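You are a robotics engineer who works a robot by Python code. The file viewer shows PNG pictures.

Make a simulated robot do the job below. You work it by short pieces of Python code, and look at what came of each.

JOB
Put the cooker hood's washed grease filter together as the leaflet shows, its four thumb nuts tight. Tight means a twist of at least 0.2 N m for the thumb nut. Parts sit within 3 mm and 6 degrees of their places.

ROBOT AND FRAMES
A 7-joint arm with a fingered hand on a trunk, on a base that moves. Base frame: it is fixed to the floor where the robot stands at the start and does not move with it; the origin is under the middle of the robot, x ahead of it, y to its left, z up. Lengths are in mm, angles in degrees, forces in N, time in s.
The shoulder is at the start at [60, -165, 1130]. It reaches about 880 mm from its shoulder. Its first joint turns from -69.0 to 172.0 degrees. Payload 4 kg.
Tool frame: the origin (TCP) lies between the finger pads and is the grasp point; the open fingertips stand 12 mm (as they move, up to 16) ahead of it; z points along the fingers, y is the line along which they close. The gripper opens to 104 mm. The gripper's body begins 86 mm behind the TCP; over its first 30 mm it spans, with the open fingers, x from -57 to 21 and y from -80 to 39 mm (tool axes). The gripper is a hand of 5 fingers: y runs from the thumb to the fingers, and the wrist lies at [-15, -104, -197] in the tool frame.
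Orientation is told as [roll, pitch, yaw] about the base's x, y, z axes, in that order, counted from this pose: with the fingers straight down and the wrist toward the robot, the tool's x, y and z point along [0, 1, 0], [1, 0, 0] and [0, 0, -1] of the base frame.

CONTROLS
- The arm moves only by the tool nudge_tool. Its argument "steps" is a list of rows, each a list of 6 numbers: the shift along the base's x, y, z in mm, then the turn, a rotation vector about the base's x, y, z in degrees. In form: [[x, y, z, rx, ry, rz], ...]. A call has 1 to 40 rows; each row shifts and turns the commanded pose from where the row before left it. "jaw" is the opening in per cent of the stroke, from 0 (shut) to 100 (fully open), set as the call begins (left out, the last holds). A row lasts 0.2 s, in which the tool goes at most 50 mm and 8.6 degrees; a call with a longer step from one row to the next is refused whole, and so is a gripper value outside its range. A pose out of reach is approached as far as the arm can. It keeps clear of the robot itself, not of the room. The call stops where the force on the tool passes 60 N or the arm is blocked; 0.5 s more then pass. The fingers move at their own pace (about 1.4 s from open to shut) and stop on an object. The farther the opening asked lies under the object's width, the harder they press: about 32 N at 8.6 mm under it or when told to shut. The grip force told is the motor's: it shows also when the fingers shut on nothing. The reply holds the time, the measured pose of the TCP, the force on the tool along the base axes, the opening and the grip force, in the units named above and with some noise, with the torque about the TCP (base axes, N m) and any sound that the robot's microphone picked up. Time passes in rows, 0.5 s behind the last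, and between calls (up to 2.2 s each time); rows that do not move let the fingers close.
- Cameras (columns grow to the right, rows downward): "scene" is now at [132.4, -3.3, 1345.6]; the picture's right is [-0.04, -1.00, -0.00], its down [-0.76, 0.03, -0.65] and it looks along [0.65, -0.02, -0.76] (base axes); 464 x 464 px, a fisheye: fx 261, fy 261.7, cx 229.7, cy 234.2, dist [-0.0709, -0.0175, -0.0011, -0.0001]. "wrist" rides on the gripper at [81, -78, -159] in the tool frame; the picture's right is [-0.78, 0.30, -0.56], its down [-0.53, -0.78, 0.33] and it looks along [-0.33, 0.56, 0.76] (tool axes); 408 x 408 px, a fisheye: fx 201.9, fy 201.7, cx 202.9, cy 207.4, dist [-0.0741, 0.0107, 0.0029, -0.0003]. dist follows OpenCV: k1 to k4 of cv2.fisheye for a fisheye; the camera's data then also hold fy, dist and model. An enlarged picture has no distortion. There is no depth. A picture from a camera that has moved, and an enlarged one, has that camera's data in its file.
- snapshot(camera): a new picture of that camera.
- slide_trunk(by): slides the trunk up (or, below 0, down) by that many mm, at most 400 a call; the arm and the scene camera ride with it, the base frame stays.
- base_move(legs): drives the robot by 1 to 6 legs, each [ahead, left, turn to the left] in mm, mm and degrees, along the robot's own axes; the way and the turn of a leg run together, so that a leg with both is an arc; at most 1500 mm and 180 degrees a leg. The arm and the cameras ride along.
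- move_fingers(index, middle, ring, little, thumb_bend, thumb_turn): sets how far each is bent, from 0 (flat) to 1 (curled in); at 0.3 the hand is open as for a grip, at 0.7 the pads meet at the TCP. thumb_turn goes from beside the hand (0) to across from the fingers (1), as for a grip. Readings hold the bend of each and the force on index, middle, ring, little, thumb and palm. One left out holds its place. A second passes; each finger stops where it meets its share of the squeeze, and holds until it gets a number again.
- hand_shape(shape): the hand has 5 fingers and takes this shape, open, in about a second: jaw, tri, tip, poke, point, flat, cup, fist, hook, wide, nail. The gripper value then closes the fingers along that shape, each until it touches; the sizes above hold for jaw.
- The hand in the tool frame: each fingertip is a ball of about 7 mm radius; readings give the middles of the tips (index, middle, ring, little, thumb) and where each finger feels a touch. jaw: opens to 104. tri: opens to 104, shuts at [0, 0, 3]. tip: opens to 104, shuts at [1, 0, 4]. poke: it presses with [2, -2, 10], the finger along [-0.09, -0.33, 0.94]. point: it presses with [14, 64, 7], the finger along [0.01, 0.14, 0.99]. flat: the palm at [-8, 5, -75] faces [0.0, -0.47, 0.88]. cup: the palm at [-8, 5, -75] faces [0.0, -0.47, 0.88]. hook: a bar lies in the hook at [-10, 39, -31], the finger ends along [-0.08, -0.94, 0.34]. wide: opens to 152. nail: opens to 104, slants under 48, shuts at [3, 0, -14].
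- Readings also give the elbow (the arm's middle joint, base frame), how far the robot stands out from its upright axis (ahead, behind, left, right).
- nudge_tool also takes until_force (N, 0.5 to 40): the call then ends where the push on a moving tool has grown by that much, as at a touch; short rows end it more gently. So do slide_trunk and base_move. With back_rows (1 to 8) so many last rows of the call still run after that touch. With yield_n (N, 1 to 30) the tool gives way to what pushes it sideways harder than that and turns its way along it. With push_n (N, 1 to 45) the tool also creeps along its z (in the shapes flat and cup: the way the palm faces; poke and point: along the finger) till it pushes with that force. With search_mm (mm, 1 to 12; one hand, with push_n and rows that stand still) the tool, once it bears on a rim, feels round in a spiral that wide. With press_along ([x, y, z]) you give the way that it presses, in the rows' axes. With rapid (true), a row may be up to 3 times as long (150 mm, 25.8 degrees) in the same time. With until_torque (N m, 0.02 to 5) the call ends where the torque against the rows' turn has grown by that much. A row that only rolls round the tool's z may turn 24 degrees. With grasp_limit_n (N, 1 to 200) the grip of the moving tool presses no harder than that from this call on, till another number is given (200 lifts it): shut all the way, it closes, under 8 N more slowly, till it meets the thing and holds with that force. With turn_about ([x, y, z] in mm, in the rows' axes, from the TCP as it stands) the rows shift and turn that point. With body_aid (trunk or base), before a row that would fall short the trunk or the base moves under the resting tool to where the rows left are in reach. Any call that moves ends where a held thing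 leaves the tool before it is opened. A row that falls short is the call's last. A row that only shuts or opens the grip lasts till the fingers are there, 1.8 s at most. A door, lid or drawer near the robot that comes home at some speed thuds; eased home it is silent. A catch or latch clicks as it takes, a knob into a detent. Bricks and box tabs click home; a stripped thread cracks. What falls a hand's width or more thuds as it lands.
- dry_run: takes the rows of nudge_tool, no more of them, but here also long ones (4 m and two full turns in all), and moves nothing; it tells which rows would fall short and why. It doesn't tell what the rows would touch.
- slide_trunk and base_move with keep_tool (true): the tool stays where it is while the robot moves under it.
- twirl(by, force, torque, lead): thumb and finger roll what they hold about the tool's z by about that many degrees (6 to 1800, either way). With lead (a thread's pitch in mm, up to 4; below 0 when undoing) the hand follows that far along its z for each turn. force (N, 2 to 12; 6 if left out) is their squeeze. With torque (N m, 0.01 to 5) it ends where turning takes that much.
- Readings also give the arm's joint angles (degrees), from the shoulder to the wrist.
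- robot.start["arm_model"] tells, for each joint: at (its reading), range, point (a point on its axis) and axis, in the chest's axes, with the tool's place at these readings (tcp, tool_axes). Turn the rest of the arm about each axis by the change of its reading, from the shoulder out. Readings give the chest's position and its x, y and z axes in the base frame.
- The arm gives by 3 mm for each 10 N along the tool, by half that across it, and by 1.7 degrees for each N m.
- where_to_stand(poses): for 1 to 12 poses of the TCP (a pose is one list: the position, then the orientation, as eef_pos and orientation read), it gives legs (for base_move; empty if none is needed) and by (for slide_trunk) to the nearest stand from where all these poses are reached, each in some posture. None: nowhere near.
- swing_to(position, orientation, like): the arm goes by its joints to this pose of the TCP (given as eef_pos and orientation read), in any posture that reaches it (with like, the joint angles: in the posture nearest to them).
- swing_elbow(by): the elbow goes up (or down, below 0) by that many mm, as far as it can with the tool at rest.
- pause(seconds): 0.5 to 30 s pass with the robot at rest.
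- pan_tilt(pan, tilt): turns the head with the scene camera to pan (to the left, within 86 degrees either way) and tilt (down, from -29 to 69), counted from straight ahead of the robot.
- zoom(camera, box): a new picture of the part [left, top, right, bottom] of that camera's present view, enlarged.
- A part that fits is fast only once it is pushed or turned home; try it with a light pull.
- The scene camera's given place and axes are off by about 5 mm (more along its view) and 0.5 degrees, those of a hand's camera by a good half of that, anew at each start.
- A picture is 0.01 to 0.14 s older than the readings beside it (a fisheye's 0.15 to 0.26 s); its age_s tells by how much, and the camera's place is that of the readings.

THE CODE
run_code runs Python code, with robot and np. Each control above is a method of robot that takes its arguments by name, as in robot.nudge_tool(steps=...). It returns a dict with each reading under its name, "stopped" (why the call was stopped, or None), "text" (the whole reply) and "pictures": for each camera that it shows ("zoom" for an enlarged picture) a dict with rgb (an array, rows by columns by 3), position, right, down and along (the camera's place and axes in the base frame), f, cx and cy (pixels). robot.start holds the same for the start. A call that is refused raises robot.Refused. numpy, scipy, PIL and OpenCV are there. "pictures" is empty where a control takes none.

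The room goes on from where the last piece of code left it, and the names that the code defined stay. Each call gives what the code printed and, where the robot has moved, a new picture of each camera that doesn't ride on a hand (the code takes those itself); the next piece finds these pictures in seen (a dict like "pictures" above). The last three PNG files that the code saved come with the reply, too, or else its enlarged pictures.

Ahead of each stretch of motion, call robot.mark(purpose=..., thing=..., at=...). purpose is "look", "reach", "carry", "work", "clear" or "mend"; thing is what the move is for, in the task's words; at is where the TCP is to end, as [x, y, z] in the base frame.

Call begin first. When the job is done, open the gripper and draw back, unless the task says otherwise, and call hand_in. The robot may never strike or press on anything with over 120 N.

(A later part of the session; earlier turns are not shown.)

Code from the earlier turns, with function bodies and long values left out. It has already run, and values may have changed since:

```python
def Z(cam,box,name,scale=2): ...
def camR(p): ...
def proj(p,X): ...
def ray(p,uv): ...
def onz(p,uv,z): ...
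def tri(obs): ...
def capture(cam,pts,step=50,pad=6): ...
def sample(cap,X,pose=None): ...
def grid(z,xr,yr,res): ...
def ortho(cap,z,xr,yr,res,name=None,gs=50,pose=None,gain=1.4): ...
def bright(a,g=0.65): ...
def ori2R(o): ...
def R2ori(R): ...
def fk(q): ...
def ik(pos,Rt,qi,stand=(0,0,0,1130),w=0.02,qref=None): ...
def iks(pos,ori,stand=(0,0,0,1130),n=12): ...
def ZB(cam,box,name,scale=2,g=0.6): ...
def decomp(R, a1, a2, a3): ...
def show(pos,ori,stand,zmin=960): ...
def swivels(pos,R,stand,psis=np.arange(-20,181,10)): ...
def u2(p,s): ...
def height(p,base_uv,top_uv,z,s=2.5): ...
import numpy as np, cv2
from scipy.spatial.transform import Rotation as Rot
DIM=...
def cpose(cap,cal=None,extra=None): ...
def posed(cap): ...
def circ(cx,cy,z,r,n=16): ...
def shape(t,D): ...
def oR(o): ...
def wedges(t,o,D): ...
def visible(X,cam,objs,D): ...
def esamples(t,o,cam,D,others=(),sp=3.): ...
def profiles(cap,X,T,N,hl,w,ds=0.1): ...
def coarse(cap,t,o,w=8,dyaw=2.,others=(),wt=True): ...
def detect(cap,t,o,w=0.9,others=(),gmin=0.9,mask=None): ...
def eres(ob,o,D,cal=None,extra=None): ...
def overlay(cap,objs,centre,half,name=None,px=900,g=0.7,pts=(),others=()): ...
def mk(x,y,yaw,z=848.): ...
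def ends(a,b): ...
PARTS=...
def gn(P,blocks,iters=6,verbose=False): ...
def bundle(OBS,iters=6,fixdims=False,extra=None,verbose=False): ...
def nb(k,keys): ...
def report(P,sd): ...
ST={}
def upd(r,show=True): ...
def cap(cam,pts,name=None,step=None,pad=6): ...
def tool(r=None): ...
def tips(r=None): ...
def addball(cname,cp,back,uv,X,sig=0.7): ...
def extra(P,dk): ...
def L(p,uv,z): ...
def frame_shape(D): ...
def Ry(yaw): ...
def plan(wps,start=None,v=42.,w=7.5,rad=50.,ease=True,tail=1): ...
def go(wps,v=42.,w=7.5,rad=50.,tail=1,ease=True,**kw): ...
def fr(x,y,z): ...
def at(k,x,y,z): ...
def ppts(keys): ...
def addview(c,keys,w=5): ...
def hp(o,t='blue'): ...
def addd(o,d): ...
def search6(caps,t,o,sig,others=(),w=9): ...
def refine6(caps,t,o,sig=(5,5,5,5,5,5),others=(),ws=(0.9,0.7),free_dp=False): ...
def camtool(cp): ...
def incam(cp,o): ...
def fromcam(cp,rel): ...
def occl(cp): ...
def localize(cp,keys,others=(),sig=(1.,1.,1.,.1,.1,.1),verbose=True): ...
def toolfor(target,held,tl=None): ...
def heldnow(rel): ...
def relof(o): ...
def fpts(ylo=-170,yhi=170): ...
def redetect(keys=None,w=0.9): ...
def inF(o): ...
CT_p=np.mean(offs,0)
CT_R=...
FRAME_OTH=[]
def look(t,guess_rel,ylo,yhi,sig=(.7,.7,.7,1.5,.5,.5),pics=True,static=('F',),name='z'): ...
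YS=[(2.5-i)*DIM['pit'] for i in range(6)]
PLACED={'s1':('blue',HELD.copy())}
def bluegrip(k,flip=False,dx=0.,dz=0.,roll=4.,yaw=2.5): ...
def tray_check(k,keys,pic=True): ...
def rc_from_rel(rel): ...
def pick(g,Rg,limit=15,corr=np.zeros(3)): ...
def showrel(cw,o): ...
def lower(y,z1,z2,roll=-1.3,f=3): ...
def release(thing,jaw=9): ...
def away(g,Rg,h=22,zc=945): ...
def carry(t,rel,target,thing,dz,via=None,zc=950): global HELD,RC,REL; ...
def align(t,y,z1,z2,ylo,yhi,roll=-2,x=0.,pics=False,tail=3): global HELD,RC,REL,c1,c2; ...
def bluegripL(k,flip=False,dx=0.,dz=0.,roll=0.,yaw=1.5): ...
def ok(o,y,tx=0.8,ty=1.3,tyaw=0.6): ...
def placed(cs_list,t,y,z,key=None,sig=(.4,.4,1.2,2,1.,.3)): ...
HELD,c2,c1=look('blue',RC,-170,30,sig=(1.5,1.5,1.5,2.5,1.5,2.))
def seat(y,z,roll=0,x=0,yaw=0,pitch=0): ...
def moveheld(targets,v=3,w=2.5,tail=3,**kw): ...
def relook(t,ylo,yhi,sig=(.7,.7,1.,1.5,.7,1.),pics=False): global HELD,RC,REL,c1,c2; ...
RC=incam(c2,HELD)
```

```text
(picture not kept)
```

```python
moveheld([seat(YS[4]-0.3,21.2,roll=-7.5,pitch=1.8,x=0.0,yaw=0.2)],v=1.2,w=1.2,tail=3)
relook('blue',-170,30,sig=(.7,1,1.,2,1.,1.2))
```

```text
t 124.2 stop: None | pos [411.4, -400.9, 887.8] [-1.4, 3.1, 77.0] F [0.2, 0.3, -0.2] T [-0.02, 0.0, -0.05] gap 0.3 15.3 ff [8.3, 6.6, 0.0, 0.0, 14.3, 0.0] q [ 58.  98. -75.  96. 128. -73. -98.]
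    {'mean force': [-0.29, 0.23, -0.68], 'touch': [[8.9, -0.1, 3.7], [-8.6, 2.0, 2.4], None, None, [0.7, -1.3, 2.5]], "joints allow a turn about the tool's z of": [70.0, -110.0]}
loc wrist shift [ 1.34  1.27 -0.32] rot [-0.08  0.08 -0.04] n 257 / 257 med 0.07
loc scene shift [-0.55 -0.05 -0.1 ] rot [ 0.05 -0.08  0.  ] n 545 / 567 med 0.1
held in frame [  0.06 -68.75  20.82  -7.19   2.31   0.78] [0.06 0.09 0.11 0.25 0.09 0.06] [(157, 178, 0.1), (75, 178, 0.06)]
in hand [-26.46  18.56  14.99] [ 4.2   3.21 -6.8 ]
at 124 s; pictures: scene, z1.png
```

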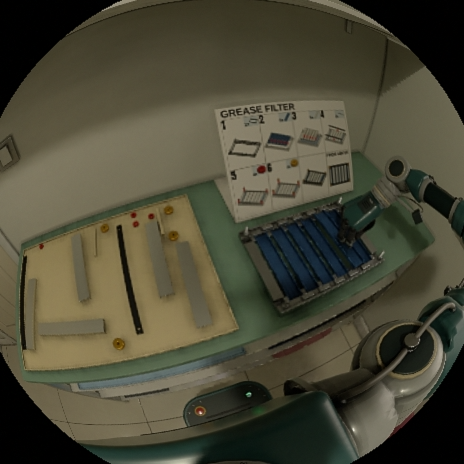

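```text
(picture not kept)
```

```python
robot.mark(purpose='carry',thing='blue baffle',at=(tool()[0]-[0,0,9]).round(1).tolist())
moveheld([seat(YS[4]-0.5,20.8,roll=-7.2,pitch=2.0,x=0.2,yaw=-0.1),seat(YS[4]-0.5,20.6,roll=-7.2,pitch=2.0,x=0.2,yaw=-0.1),seat(YS[4]-0.5,8.5,roll=-7.2,pitch=1.5,x=0.2,yaw=-0.1)],v=[1,1,1.8],tail=1,until_force=2.5)
relook('blue',-170,30,sig=(.7,.7,1.5,2.5,1.5,1.),pics=True)
```

```text
t 126.4 stop: None | pos [410.9, -400.2, 876.1] [-2.4, 3.3, 76.0] F [-0.2, -0.1, -0.6] T [-0.05, 0.07, 0.02] gap 0.3 14.9 ff [8.4, 6.5, 0.0, 0.0, 14.4, 0.0] q [ 57.  99. -77.  96. 129. -69. -99.]
    {'touch': [[9.6, -0.8, 4.1], [-8.1, 2.1, 2.9], None, None, [1.6, -1.4, 3.1]], "joints allow a turn about the tool's z of": [70.0, -110.0]}
loc wrist shift [ 2.59  1.35 -0.58] rot [0.04 0.01 0.08] n 254 / 244 med 0.07
loc scene shift [-0.64 -0.24 -0.02] rot [ 0.05 -0.09  0.01] n 557 / 581 med 0.1
held in frame [  0.08 -69.28   9.01  -7.51   1.46  -0.02] [0.09 0.09 0.11 0.26 0.09 0.06] [(119, 144, 0.09), (61, 160, 0.08)]
in hand [-26.18  18.51  14.8 ] [ 4.15  3.22 -6.8 ]
at 126 s; pictures: scene, z1.png, z2.png
```

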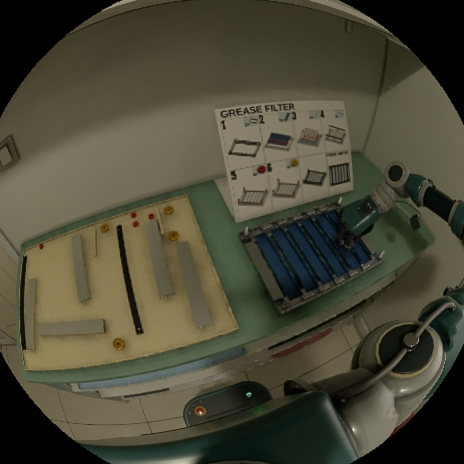

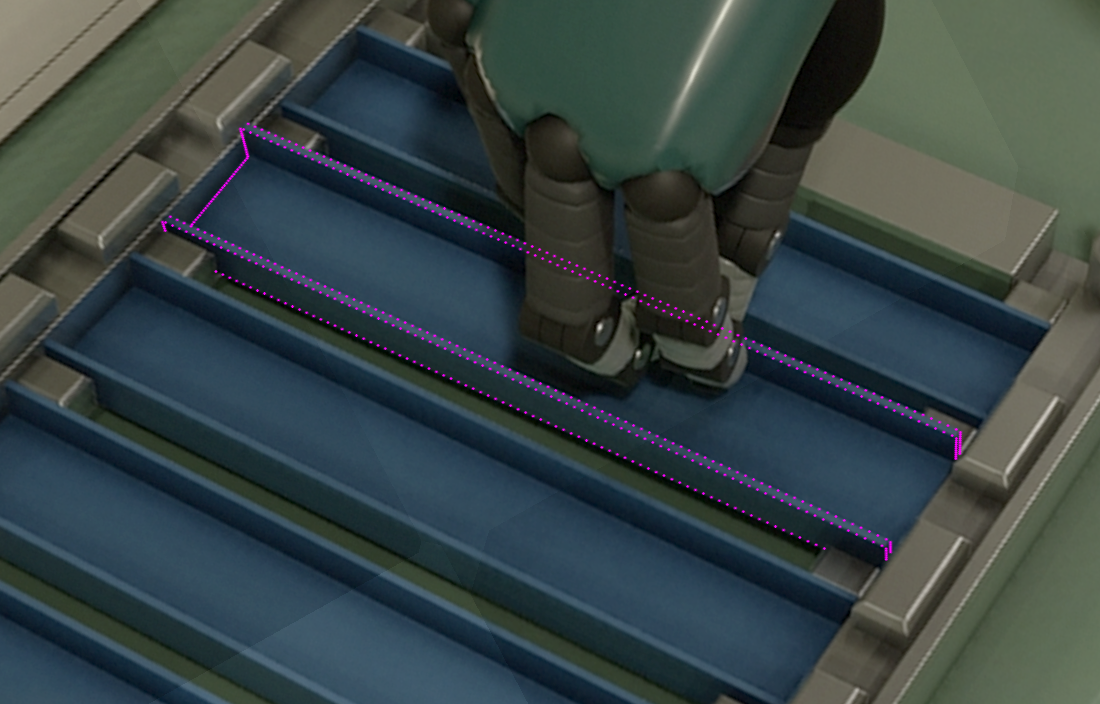

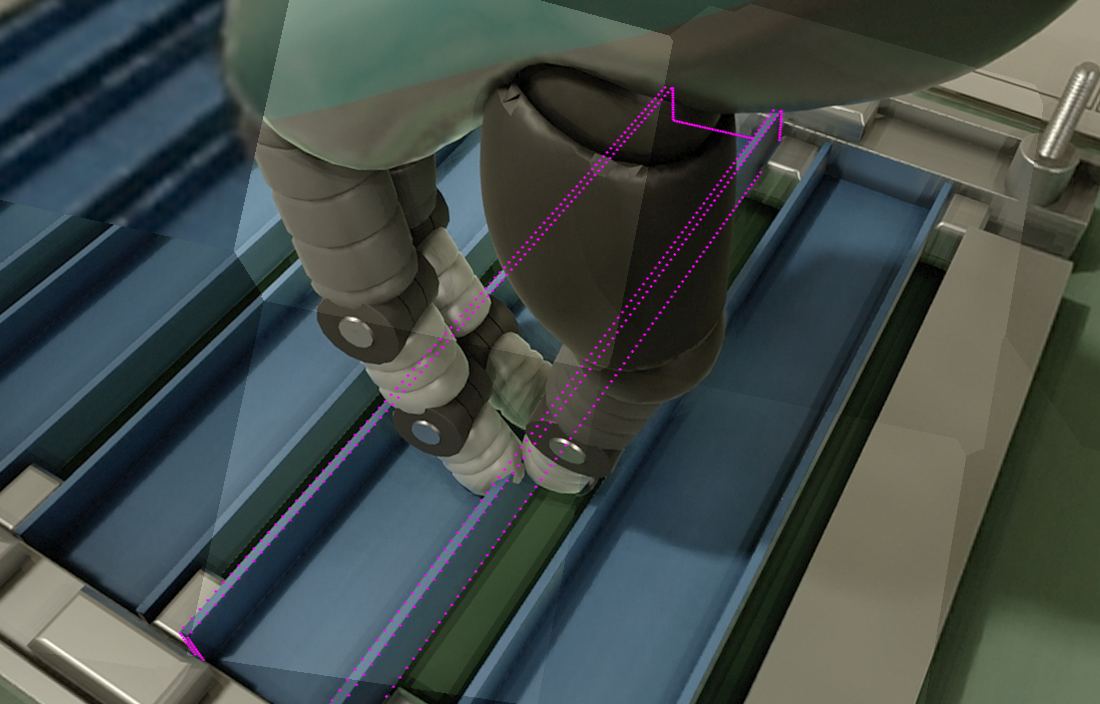

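```python
moveheld([seat(YS[4]-0.3,5.2,roll=-7.2,pitch=0.3,x=0.1,yaw=0)],v=1.0,tail=1,until_force=2.)
release('blue baffle',jaw=6)
cw=cap('wrist',np.r_[hp(HELD),fpts(-170,0)],step=65); cs=cap('scene',np.r_[hp(HELD),fpts(-170,60)],step=55)
for c in (cw,cs): localize(c,['F'],[('blue',HELD)]+FRAME_OTH)
o=placed([cw,cs],'blue',YS[4],4.5,sig=(.4,.4,1.5,3,1.2,.3))
overlay(cs,[('blue',o)],o[:3],(125,80),'z1.png',1100,others=[PARTS['F']]+FRAME_OTH);
```

```text
t 128.1 stop: stopped in row 6: the force on the tool changed by as much as was asked; the commanded pose now lies on the row's line, as far along as the tool got | pos [410.6, -400.4, 871.8] [-3.0, 2.9, 76.1] F [-1.2, -0.5, 0.4] T [0.01, 0.01, 0.05] gap 0.3 15.4 ff [8.0, 7.3, 0.1, 0.0, 14.5, 0.1] q [  57.   99.  -77.   96.  129.  -68. -100.]
    {'touch': [[8.4, 1.0, 4.9], [-8.5, 1.4, 3.3], None, None, [-0.1, -0.4, 3.2]], "joints allow a turn about the tool's z of": [70.0, -110.0], 'stopped in row 6': "the force on the tool changed by as much as was asked; the commanded pose now lies on the row's line, as far along as the tool got"}
t 129.4 stop: None | pos [411.4, -400.8, 873.4] [-3.1, 2.9, 76.2] F [0.3, 1.9, 1.2] T [0.01, 0.02, -0.05] gap 7.6 0.1 ff [0.1, 0.1, 0.0, 0.1, 5.0, 0.0] q [  57.   99.  -77.   96.  129.  -68. -101.]
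    {'mean force': [0.38, 0.54, 0.8], 'touch': [None, None, None, None, [1.7, -13.1, 5.0]], "joints allow a turn about the tool's z of": [70.0, -110.0]}
loc wrist shift [1.56 1.29 0.09] rot [ 0.03  0.03 -0.05] n 215 / 213 med 0.07
loc scene shift [-0.32 -0.22 -0.35] rot [ 0.06 -0.06  0.  ] n 525 / 543 med 0.09
placed [  0.21 -69.     6.41  -7.17  -0.16   0.15] [0.17 0.11 0.15 0.26 0.13 0.08] [(46, 144, 0.08), (114, 136, 0.07)]
at 129 s; pictures: scene, z1.png
```

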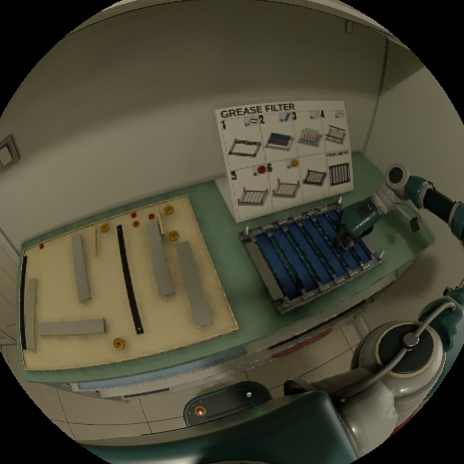

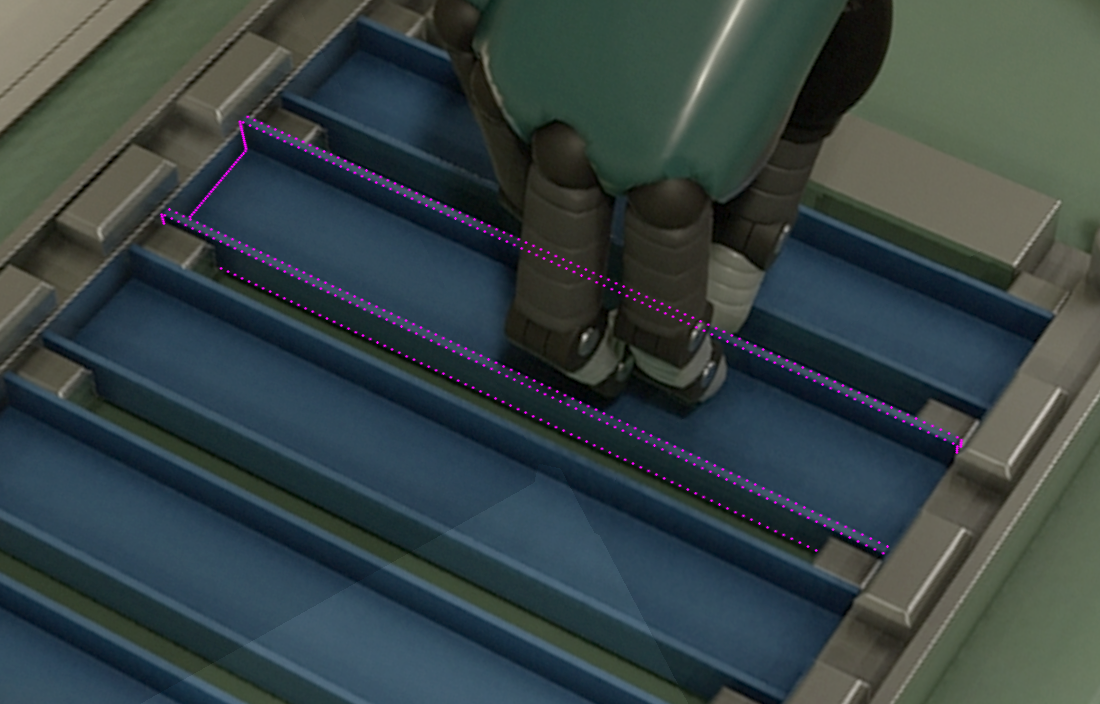

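```python
T=tips(); print([inF(np.r_[t,0,0,0])[:3] for t in T[[0,1,4]]], ST['bend'])
pc,Rc=camtool(cw); print([inF(np.r_[Rc@np.array(t)+pc,0,0,0])[:3] for t in np.array(ST['fingertips'])[[0,1,4]]])
overlay(cw,[],T[4],(35,35),'z1.png',900); overlay(cw,[],fr(-88,-69,10),(32,32),'z2.png',900);
```

```text
[array([-35.34, -76.58,  16.31]), array([-19.46, -77.88,  18.05]), array([-30.34, -95.51,  19.63])] [0.69, 0.69, 1.0, 1.0, 0.67, 1.0]
[array([-33.88, -73.99,  15.08]), array([-18.  , -75.33,  16.82]), array([-28.94, -92.94,  18.38])]
at 129 s; pictures: z1.png, z2.png
```

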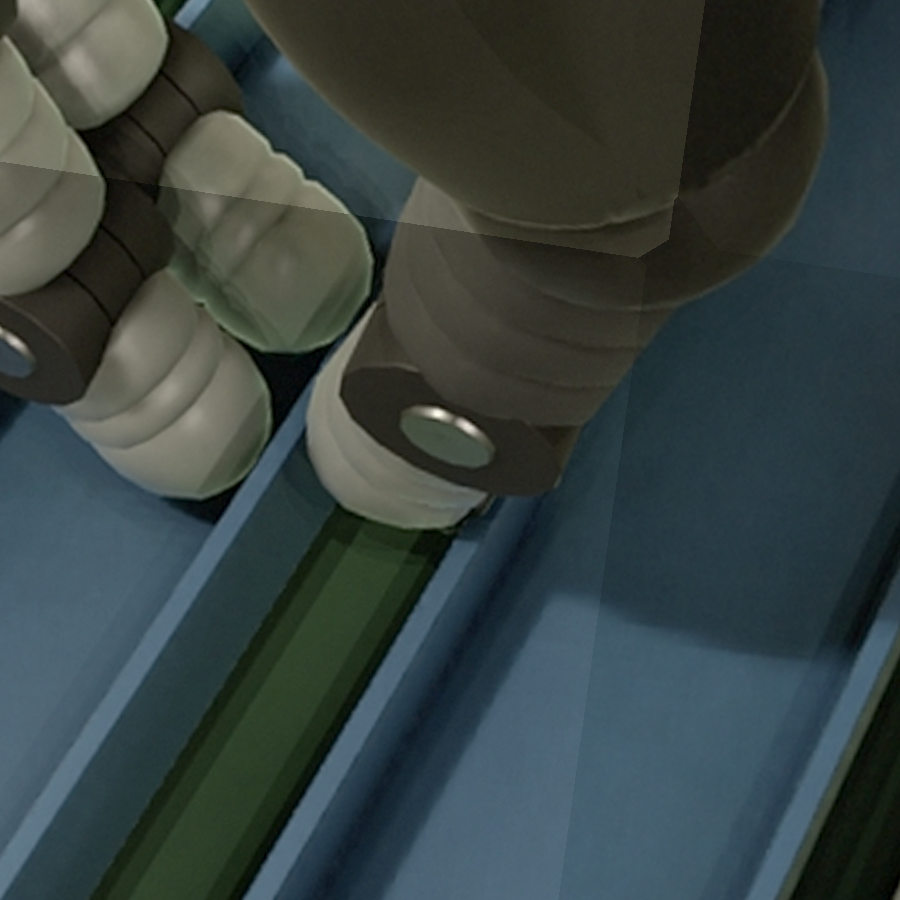

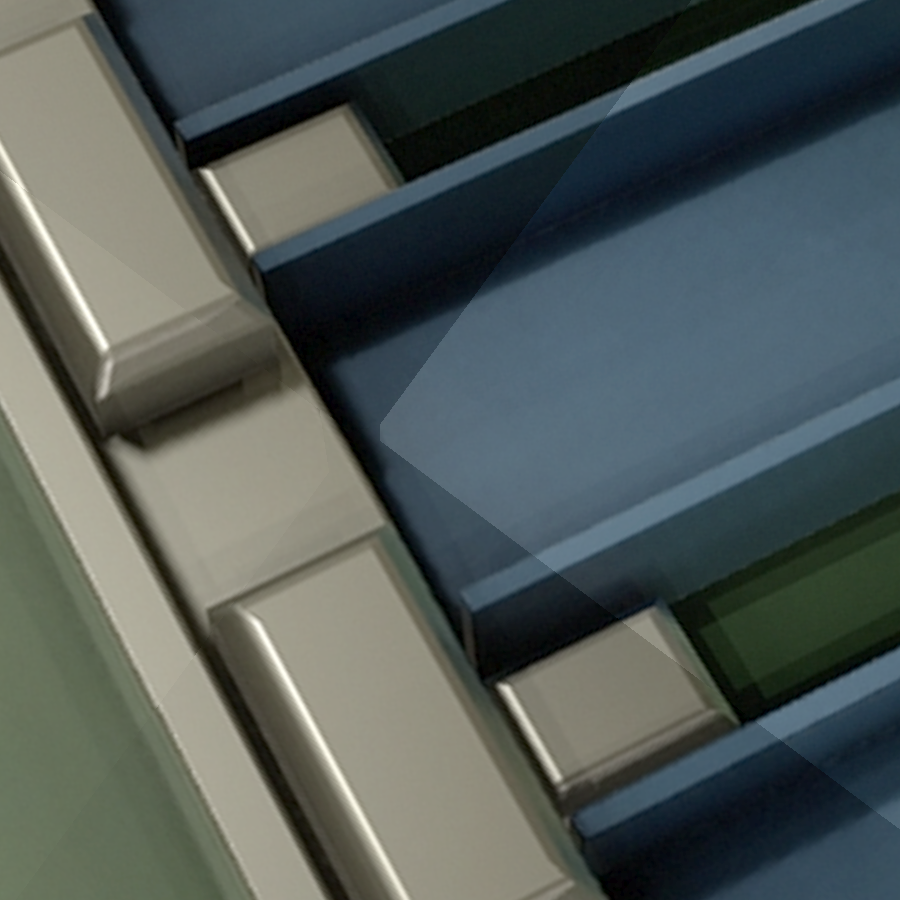

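```python
d=oR(PARTS['F'][1])@np.array([0,-1,0.])
r=upd(robot.nudge_tool(steps=[list(d*1.0+[0,0,2])+[0,0,0],list(d*1.0+[0,0,3])+[0,0,0],list(d*.5+[0,0,5])+[0,0,0],[0,0,10,0,0,0],[0,0,10,0,0,0],[0]*6]))
cw=cap('wrist',np.r_[hp(o),fpts(-170,0)],step=65); cs=cap('scene',np.r_[hp(o),fpts(-170,170)],step=55)
for c in (cw,cs): localize(c,['F'],[('blue',o)]+FRAME_OTH)
o=placed([cw,cs],'blue',YS[4],4.5,sig=(.4,.4,1.5,3,1.2,.3))
overlay(cs,[('blue',o)],fr(0,0,10),(200,130),'z1.png',1200,others=[PARTS['F']]+FRAME_OTH);
```

```text
t 131.1 stop: None | pos [410.1, -403.7, 901.3] [-3.1, 2.9, 76.2] F [-0.2, 0.7, -0.4] T [0.01, 0.01, 0.01] gap 7.1 0.1 ff [0.0, 0.0, 0.0, 0.0, 0.0, 0.0] q [ 58. 100. -74.  96. 129. -72. -98.]
    {"joints allow a turn about the tool's z of": [70.0, -110.0]}
loc wrist shift [0.64 1.56 0.25] rot [ 0.02  0.06 -0.02] n 228 / 222 med 0.07
loc scene shift [-0.42 -0.17 -0.55] rot [ 0.06 -0.05  0.01] n 647 / 689 med 0.12
placed [  0.43 -68.49   4.12   0.14  -0.     0.04] [0.15 0.09 0.11 0.23 0.1  0.08] [(51, 145, 0.07), (122, 133, 0.1)]
at 131 s; pictures: scene, z1.png
```

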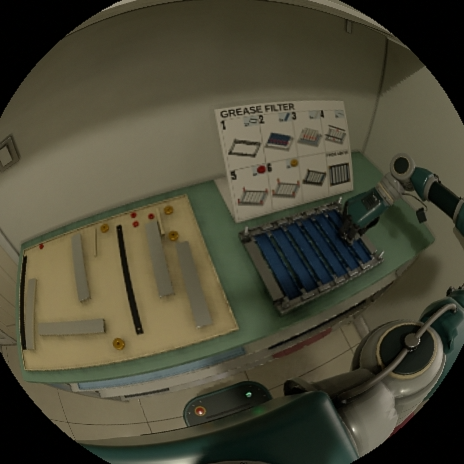

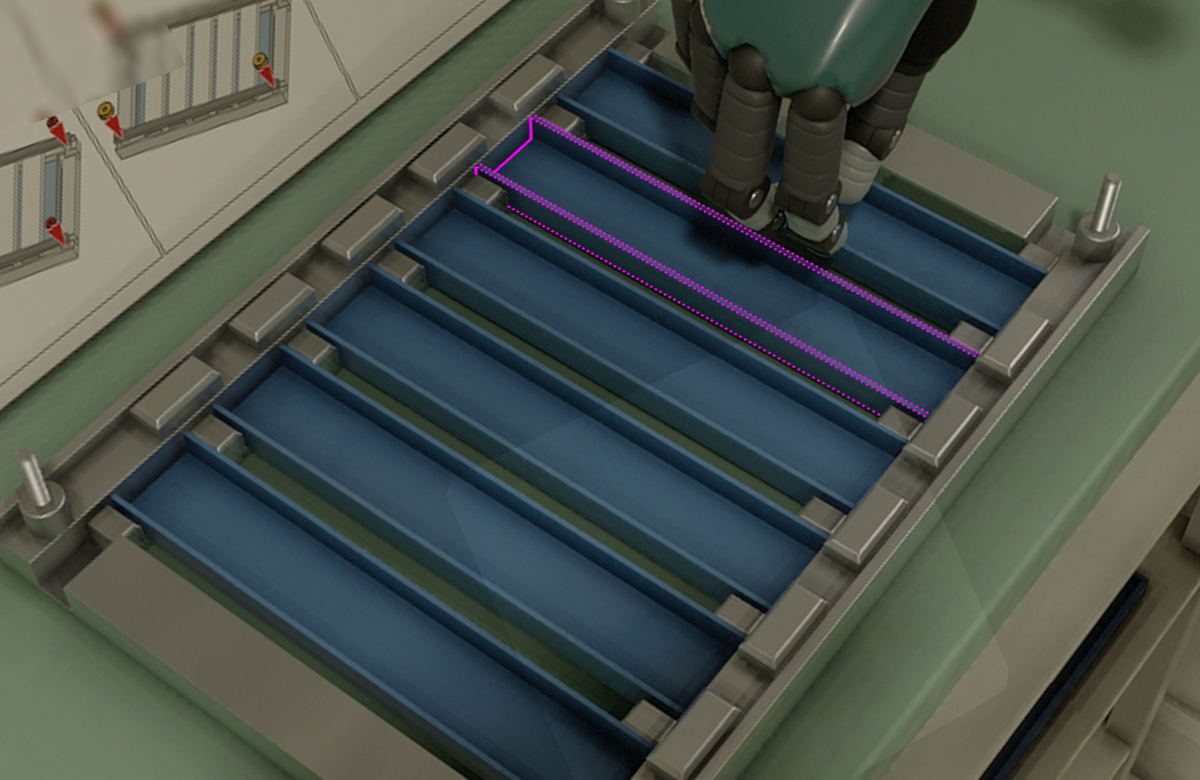

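```python
PLACED['s5']=('blue',o.copy()); FRAME_OTH.append(PLACED['s5'])
for i in range(6): placed([cs] if i<3 else [cs,cw],'blue',YS[i],4.05,sig=(.4,.4,.5,1.5,.5,.3))
YG=[(2-i)*DIM['pit'] for i in range(5)]
def greygrip(k,flip=False,dz=0.,roll=0.,yaw=0.,dx=0.):
    o=PARTS[k][1].copy()
    if flip: o[5]+=180
    R=Rot.from_euler('z',o[5],degrees=True).as_matrix()
    return o[:3]+R@np.array([dx,0,13+dz]), R@Rot.from_euler('x',roll,degrees=True).as_matrix()@Ry(90+yaw)
g,Rg=greygrip('G1')
robot.mark(purpose='reach',thing='grey baffle',at=g.round(1).tolist())
p,R=tool()
wps=[(p+[3,10,48],None,40)]+away(g,Rg)[2:]
r=go(wps,tail=2,jaw=42); print(r['fingertips'])
cw,pc,Rc=tray_check('G1',['R1','G2'])
print('off',pc-(g+[0,0,22]))
```

```text
placed [ -1.8  115.81   5.95   0.53  -0.42  -0.  ] [1.72 0.82 1.79 0.52 1.13 0.47] [(132, 136, 0.05)]
placed [-3.95 71.19  8.68  0.81 -0.89  0.58] [2.03 1.3  2.37 0.56 1.13 0.59] [(129, 137, 0.06)]
placed [-1.11 23.64  4.56  0.04 -0.79  0.5 ] [1.74 1.27 2.04 0.45 1.08 0.63] [(133, 135, 0.05)]
placed [  0.5  -23.02   4.14  -0.02   0.04   0.18] [0.15 0.07 0.08 0.21 0.08 0.05] [(132, 134, 0.08), (59, 142, 0.05)]
placed [  0.43 -68.49   4.12   0.14  -0.     0.04] [0.15 0.09 0.11 0.23 0.1  0.08] [(122, 133, 0.1), (51, 146, 0.07)]
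placed [   0.31 -115.27    4.01   -0.14    0.02   -0.01] [0.16 0.08 0.1  0.26 0.09 0.07] [(86, 136, 0.08), (66, 140, 0.06)]
t 134.8 stop: None | pos [627.1, 32.7, 892.2] [0.2, 0.0, 80.2] F [0.4, 0.0, -0.5] T [0.0, 0.05, 0.01] gap 41.7 0.1 ff [0.1, 0.0, 0.0, 0.0, 0.0, 0.0] q [ 68.  37. -74.  98.  92. -64. -33.]
    {'mean force': [-0.06, 0.04, -0.15], "joints allow a turn about the tool's z of": [180.0, -150.0]}
[[8.3, 28.2, 4.1], [-9.2, 27.7, 3.3], [-25.9, -6.8, -54.6], [-36.8, -7.7, -62.4], [-0.6, -30.1, 3.0]]
loc wrist shift [-0.75  2.51  0.36] rot [ 0.    0.05 -0.01] n 231 / 255 med 0.05
tool by camera [626.38  35.76 891.94] reading [627.1  32.7 892.2]
off [-0.33  2.31  0.52]
at 135 s; pictures: scene, z1.png
```

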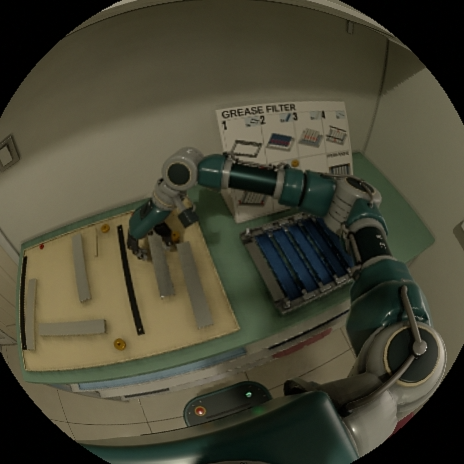

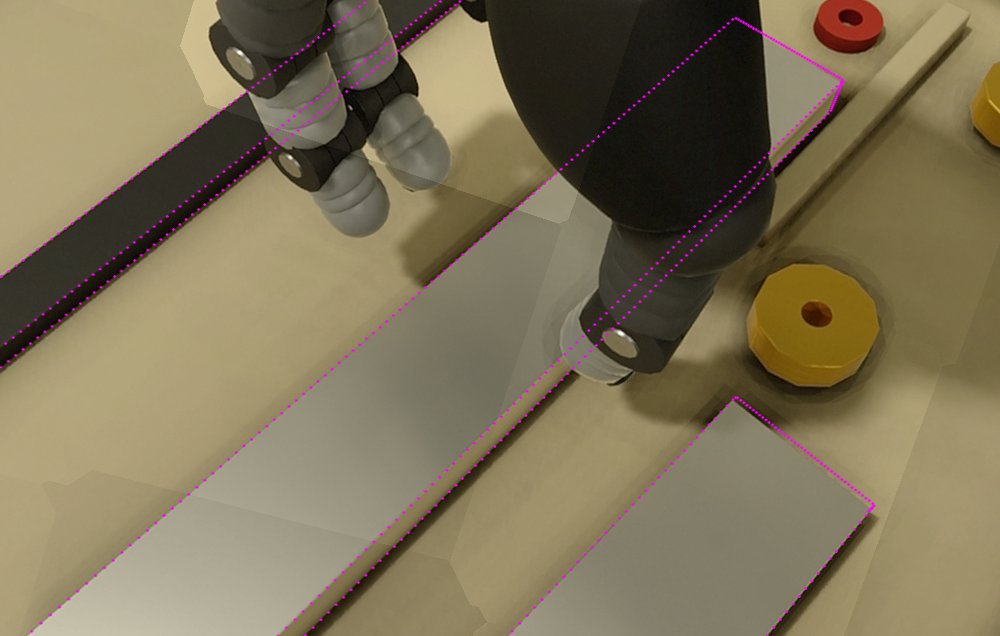

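```python
def pick_touch(g,Rg,corr,limit=15,up=0.5,below=2.5):
    a=(g+corr+[0,0,3],Rg); b=(g+corr-[0,0,below],Rg)
    r=upd(robot.nudge_tool(steps=plan([a],v=5,ease=False,tail=0)+plan([b],start=a,v=1.5,ease=False,tail=0),until_force=2))
    r=upd(robot.nudge_tool(steps=[[0,0,up,0,0,0],[0]*6,[0]*6],jaw=0,grasp_limit_n=limit)); print(r['fingertips'])
corr=(tool()[0]-pc)*[0.7,0.7,0.5]
pick_touch(g,Rg,corr,limit=16)
cw=cap('wrist',np.r_[ppts(['G1','R1','G2']),tips()[[0,1,4]]],step=70); localize(cw,['R1','G2'],[PARTS['G1']],sig=(2,2,2,.1,.1,.1))
o,sc=coarse(cw,*PARTS['G1'],w=3,dyaw=3); print(o-PARTS['G1'][1],sc); showrel(cw,o)
overlay(cw,[('grey',o)],o[:3],(125,80),'z1.png',1100);
```

```text
t 136.7 stop: None | pos [627.1, 33.2, 867.8] [0.2, 0.0, 80.2] F [-1.0, 0.5, 0.8] T [-0.01, -0.03, 0.01] gap 41.7 0.0 ff [0.0, 0.4, 0.1, 0.0, 0.1, 0.0] q [ 66.  36. -74.  97.  91. -62. -35.]
    {'touch': [None, [-12.6, 27.5, 12.3], None, None, None], "joints allow a turn about the tool's z of": [180.0, -150.0]}
t 138.5 stop: None | pos [627.1, 33.2, 867.6] [0.2, 0.0, 80.2] F [0.3, -0.3, 0.5] T [0.01, -0.04, 0.02] gap 28.4 16.5 ff [6.3, 8.2, 0.0, 0.1, 14.4, 0.0] q [ 66.  36. -74.  97.  91. -62. -35.]
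    {'mean force': [-0.01, -0.29, -0.06], 'touch': [[9.2, 17.2, 4.1], [-7.8, 16.0, 3.7], None, None, [-0.2, -16.9, 3.5]], "joints allow a turn about the tool's z of": [180.0, -150.0]}
[[8.6, 20.5, 3.5], [-7.3, 21.2, 4.2], [-24.3, -6.4, -64.3], [-35.6, -6.3, -69.0], [0.5, -21.6, 3.7]]
loc wrist shift [-2.14  1.93  0.99] rot [-0.03 -0.01 -0.06] n 159 / 161 med 0.04
[ 0.6  1.4  0.   0.   0.  -0.4] 0.52518207
in hand [ 0.61  0.09 11.19] [-0.22 -0.14  0.18]
at 139 s; pictures: scene, z1.png
```

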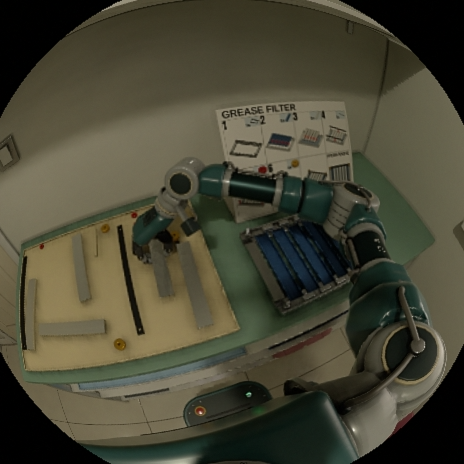

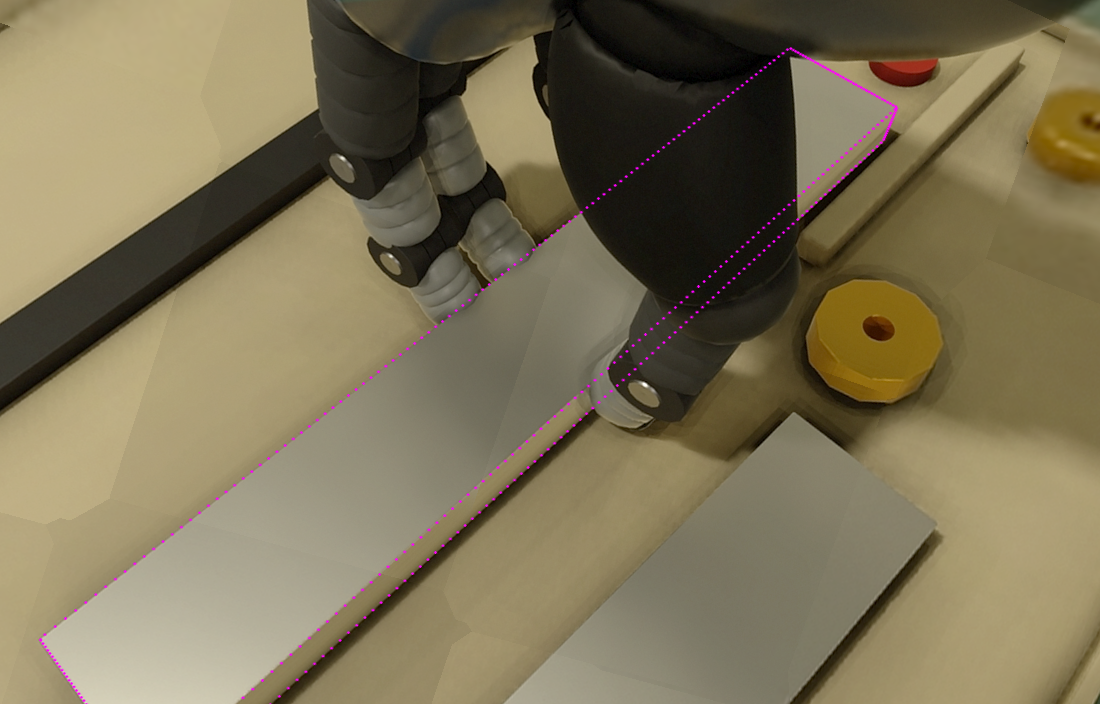

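```python
rc=incam(cw,o); RELG=(CT_R.T@rc[0]+CT_p,CT_R.T@rc[1])
r=carry('grey',RELG,seat(YG[4],34,x=-1.,roll=0)-[0,1.5,0,0,0,0],'grey baffle',17)
HELD,c2,c1=look('grey',RC,-170,10,sig=(1.,1.,1.,1.5,1.,1.5)); showrel(c2,HELD); RC=incam(c2,HELD); REL=relof(HELD)
```

```text
t 142.4 stop: None | pos [442.1, -413.4, 897.1] [-0.4, 0.2, 83.0] F [-0.8, -0.4, -1.4] T [0.04, 0.02, 0.04] gap 28.9 15.9 ff [7.4, 7.9, 0.0, 0.0, 15.3, 0.1] q [  52.   90.  -64.   85.  128.  -83. -102.]
    {'mean force': [0.03, -0.16, -0.92], 'touch': [[9.3, 16.8, 4.3], [-8.0, 15.5, 4.0], None, None, [0.6, -16.4, 2.8]], "joints allow a turn about the tool's z of": [80.0, -90.0]}
loc wrist shift [ 0.92  1.16 -1.45] rot [-0.02 -0.01 -0.04] n 253 / 276 med 0.16
loc scene shift [-0.11 -0.24  0.01] rot [ 0.02 -0.06  0.02] n 474 / 486 med 0.07
held in frame [  1.2  -92.34  33.29  -1.31   0.46  -0.3 ] [0.06 0.08 0.08 0.28 0.06 0.05] [(103, 134, 0.08), (58, 120, 0.03)]
in hand [ 1.12 -0.31 10.94] [1.02 0.72 0.72]
at 142 s; pictures: scene, z1.png, z2.png
```

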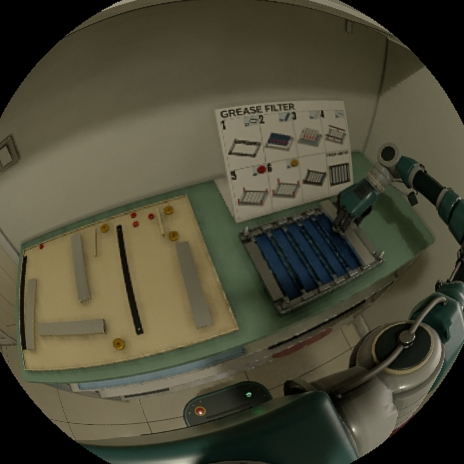

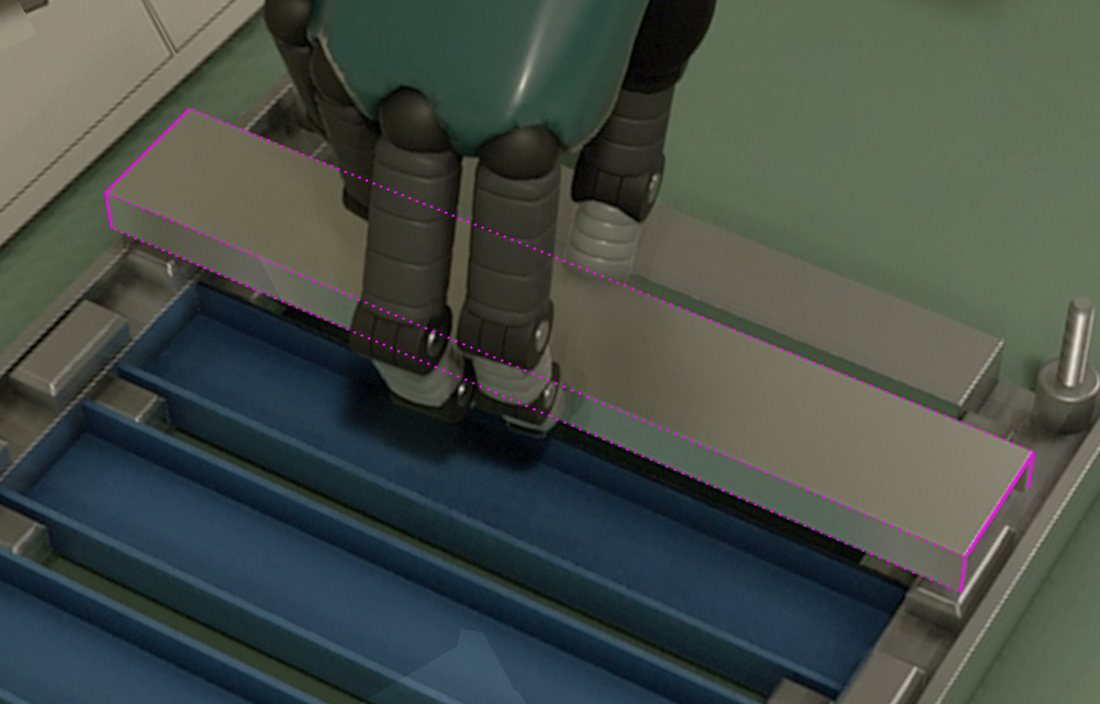

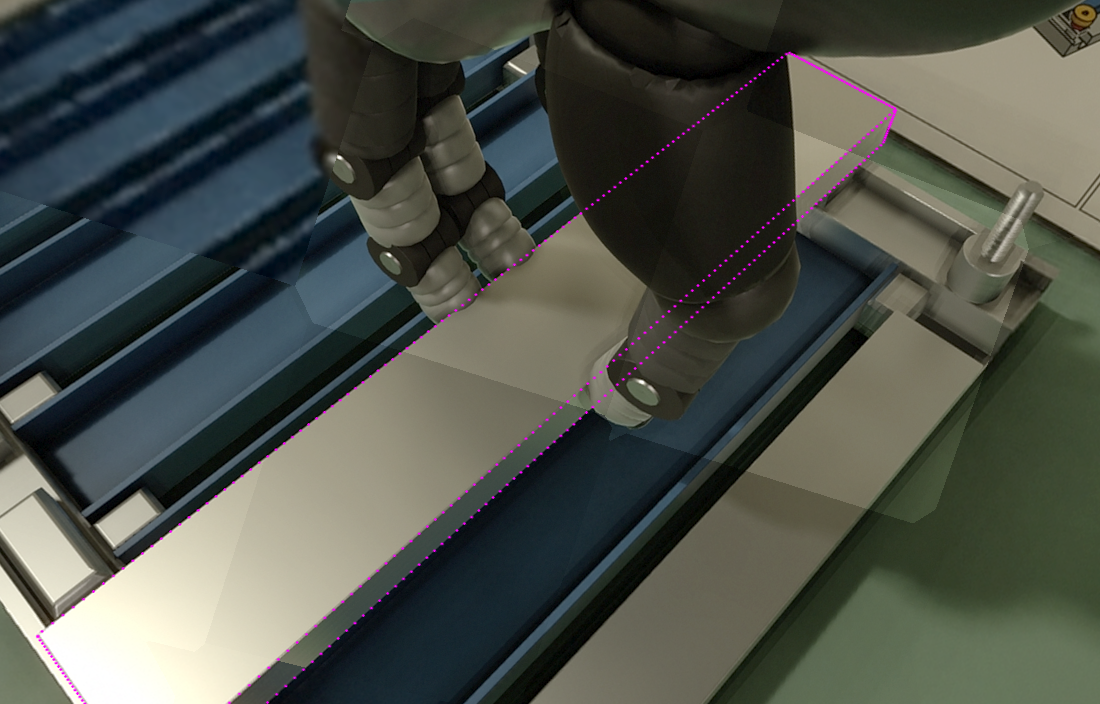

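```python
def dip(y,roll=0.,zend=16.0,f=3.,dy=0.):
    y=y+dy
    T=[seat(y,28.5,roll=roll,x=-0.6,pitch=1.2),seat(y,22.3,roll=roll,x=-0.6,pitch=1.2),seat(y,22.0,roll=roll,x=0.5,pitch=1.2),seat(y,19.3,roll=roll,x=0.4,pitch=1.2),seat(y,zend,roll=roll,x=0.1,pitch=0)]
    return moveheld(T,v=[3,2.2,0.7,1.5,1.7],tail=1,until_force=f)
dip(YG[4])
relook('grey',-170,10,sig=(.7,.7,1.5,1.5,1.,.7),pics=True)
```

```text
t 145.1 stop: None | pos [438.5, -412.6, 880.5] [-0.7, -1.1, 83.1] F [1.0, -1.7, 0.8] T [-0.01, 0.03, -0.01] gap 28.0 16.1 ff [6.5, 7.9, 0.0, 0.1, 14.9, 0.0] q [  50.   90.  -66.   84.  130.  -81. -105.]
    {'touch': [[9.1, 17.1, 3.8], [-8.4, 16.5, 4.2], None, None, [-0.6, -17.1, 2.8]], "joints allow a turn about the tool's z of": [80.0, -90.0]}
loc wrist shift [1.75 0.82 0.67] rot [0.04 0.09 0.08] n 232 / 250 med 0.12
loc scene shift [ 0.06 -0.22 -0.01] rot [ 0.02 -0.06  0.02] n 465 / 478 med 0.08
held in frame [  0.29 -92.08  17.14  -0.01  -0.02   0.15] [0.07 0.08 0.08 0.27 0.06 0.06] [(102, 132, 0.08), (60, 120, 0.08)]
in hand [ 0.99 -0.12 11.51] [0.98 0.77 0.3 ]
at 145 s; pictures: scene, z1.png, z2.png
```

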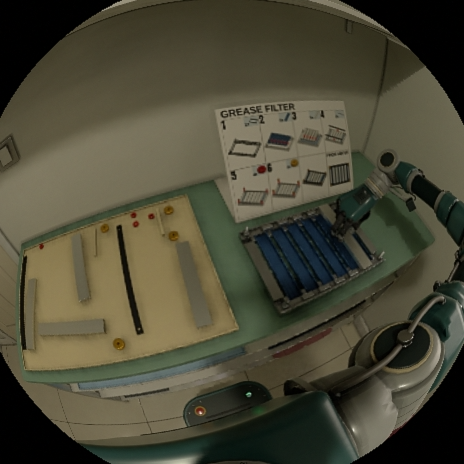

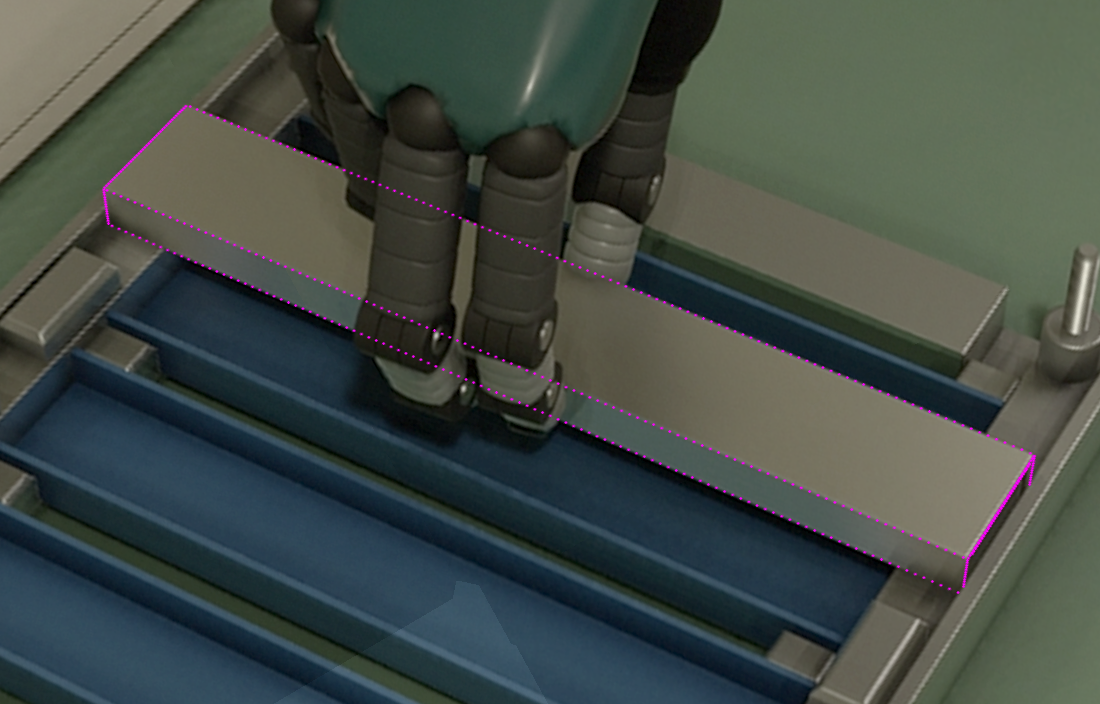

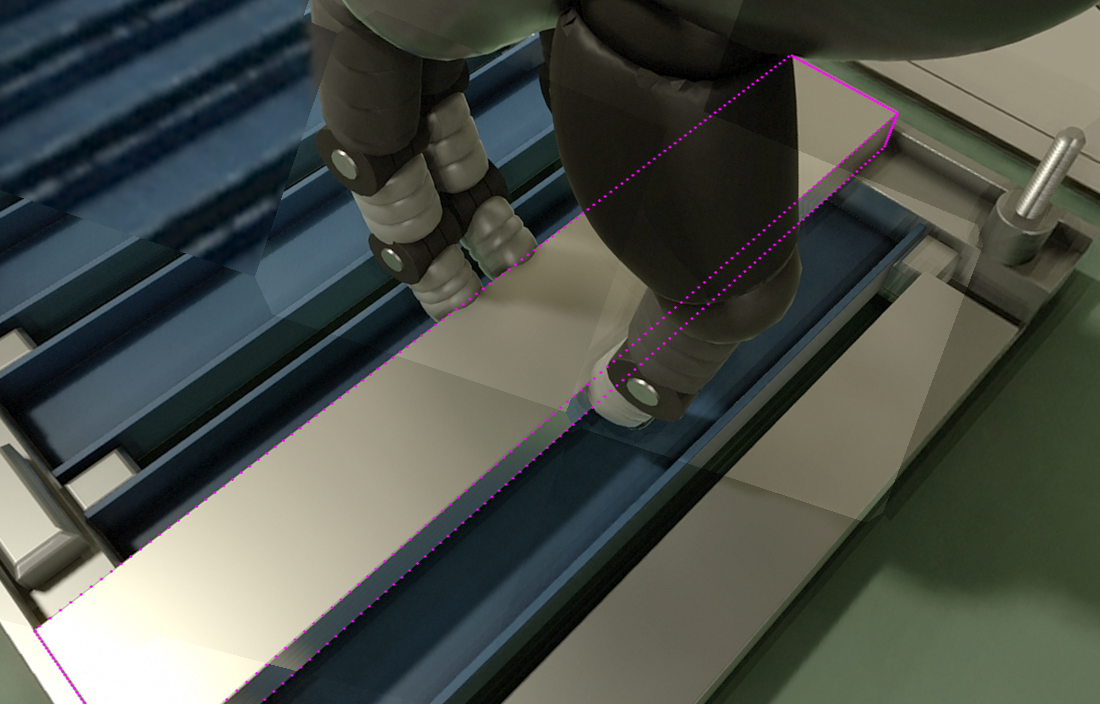

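```python
PLACED['g5']=('grey',HELD.copy()); FRAME_OTH.append(PLACED['g5'])
release('grey baffle',jaw=42)
g,Rg=greygrip('G2',dz=-0.3)
robot.mark(purpose='reach',thing='grey baffle',at=g.round(1).tolist())
r=go(away(g,Rg),tail=2)
cw,pc,Rc=tray_check('G2',['R1','N2'])
print('off',pc-(g+[0,0,22]))
```

```text
t 146.6 stop: None | pos [439.4, -413.5, 880.2] [-0.7, -1.1, 83.1] F [-0.1, -0.1, 0.2] T [0.01, 0.0, 0.0] gap 43.5 0.0 ff [0.0, 0.0, 0.0, 0.0, 0.0, 0.0] q [  50.   90.  -66.   84.  130.  -81. -105.]
    {'mean force': [-0.14, 0.11, 0.62], "joints allow a turn about the tool's z of": [80.0, -90.0]}
t 149.8 stop: None | pos [524.3, -12.3, 890.1] [0.0, 0.0, 78.8] F [-0.3, -0.1, -0.2] T [0.04, -0.01, 0.0] gap 43.6 0.0 ff [0.0, 0.0, 0.1, 0.0, 0.0, 0.0] q [ 62.  54. -72. 121.  89. -60. -26.]
    {'mean force': [0.25, 0.3, -0.51], "joints allow a turn about the tool's z of": [160.0, -170.0]}
loc wrist shift [-0.69  2.96  0.06] rot [-0.15  0.07  0.06] n 128 / 132 med 0.06
tool by camera [525.09 -11.43 890.83] reading [524.3 -12.3 890.1]
off [ 0.64  2.02 -0.29]
at 150 s; pictures: scene, z1.png
```

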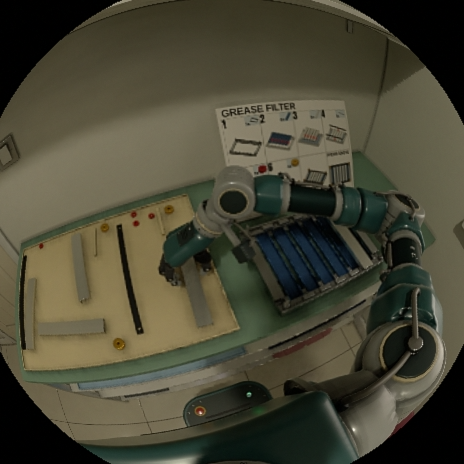

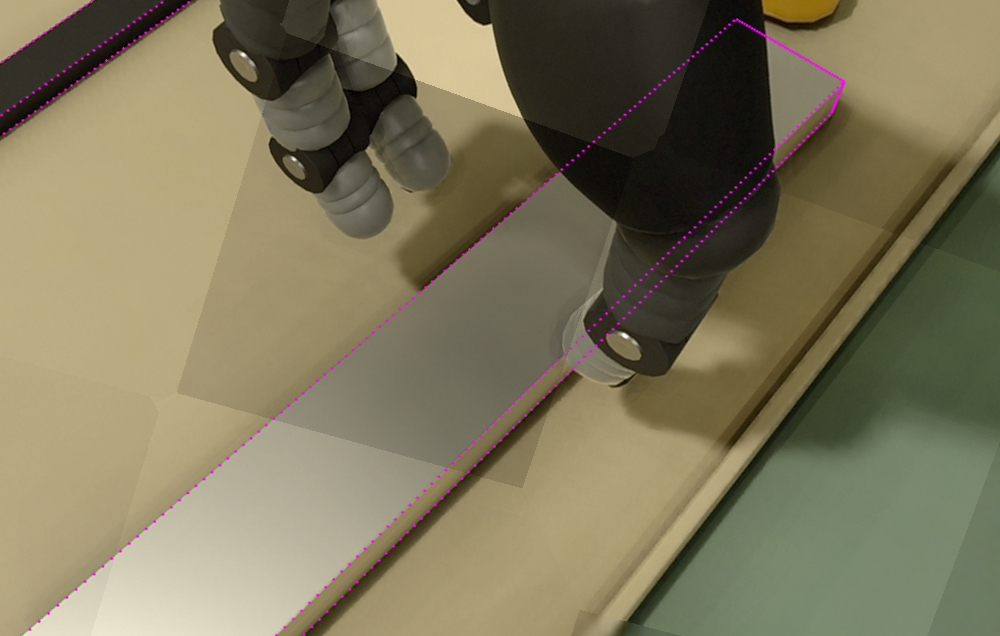

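```python
corr=(tool()[0]-pc)*[0.7,0.7,0.5]
r=pick(g,Rg,limit=16,corr=corr); assert 24<ST['finger_gap']<34 and ST['finger_force']>8
RELG=(np.array([0.8,-0.2,12.3]),Rot.from_rotvec(np.radians([1,0.4,0.5])).as_matrix()@Ry(90).T)
r=carry('grey',RELG,seat(YG[3],36,x=-1.,roll=-5)-[0,1.2,0,0,0,0],'grey baffle',17)
HELD,c2,c1=look('grey',RC,-140,60,sig=(1.,1.,1.,1.5,1.,1.5)); showrel(c2,HELD); RC=incam(c2,HELD); REL=relof(HELD)
```

```text
t 151.4 stop: None | pos [523.9, -14.2, 869.6] [0.0, 0.0, 78.8] F [-0.1, -0.5, 0.1] T [0.0, -0.05, 0.01] gap 43.6 0.0 ff [0.1, 0.0, 0.0, 0.0, 0.0, 0.0] q [ 61.  54. -74. 120.  88. -58. -28.]
    {"joints allow a turn about the tool's z of": [160.0, -170.0]}
t 152.7 stop: None | pos [524.0, -14.1, 869.5] [0.0, 0.0, 78.8] F [0.5, -0.6, 0.6] T [0.01, -0.02, 0.03] gap 29.4 15.7 ff [7.0, 6.8, 0.1, 0.1, 13.9, 0.1] q [ 61.  54. -74. 120.  88. -58. -28.]
    {'mean force': [0.26, -0.13, 0.51], 'touch': [[9.1, 16.1, 4.4], [-8.9, 16.0, 4.4], None, None, [0.4, -18.0, 2.9]], "joints allow a turn about the tool's z of": [160.0, -170.0]}
t 156.1 stop: None | pos [446.6, -367.5, 899.5] [-0.3, 4.0, 82.9] F [-1.0, 0.3, -0.4] T [0.02, 0.01, -0.01] gap 29.1 15.4 ff [6.9, 7.1, 0.0, 0.0, 14.0, 0.1] q [ 53.  92. -64.  97. 123. -77. -92.]
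    {'mean force': [0.18, -0.3, -0.64], 'touch': [[8.4, 16.1, 3.7], [-8.6, 16.1, 4.3], None, None, [0.1, -17.7, 2.8]], "joints allow a turn about the tool's z of": [70.0, -110.0]}
loc wrist shift [ 1.34  2.05 -1.  ] rot [ 0.03  0.03 -0.06] n 270 / 290 med 0.14
loc scene shift [-0.28 -0.19 -0.03] rot [ 0.03 -0.07  0.02] n 511 / 523 med 0.08
held in frame [  2.02 -47.42  33.73  -4.03  -0.22   0.07] [0.07 0.1  0.1  0.4  0.07 0.05] [(90, 134, 0.09), (60, 120, 0.06)]
in hand [-0.08 -0.71 12.9 ] [0.02 0.2  0.26]
at 156 s; pictures: scene, z1.png, z2.png
```

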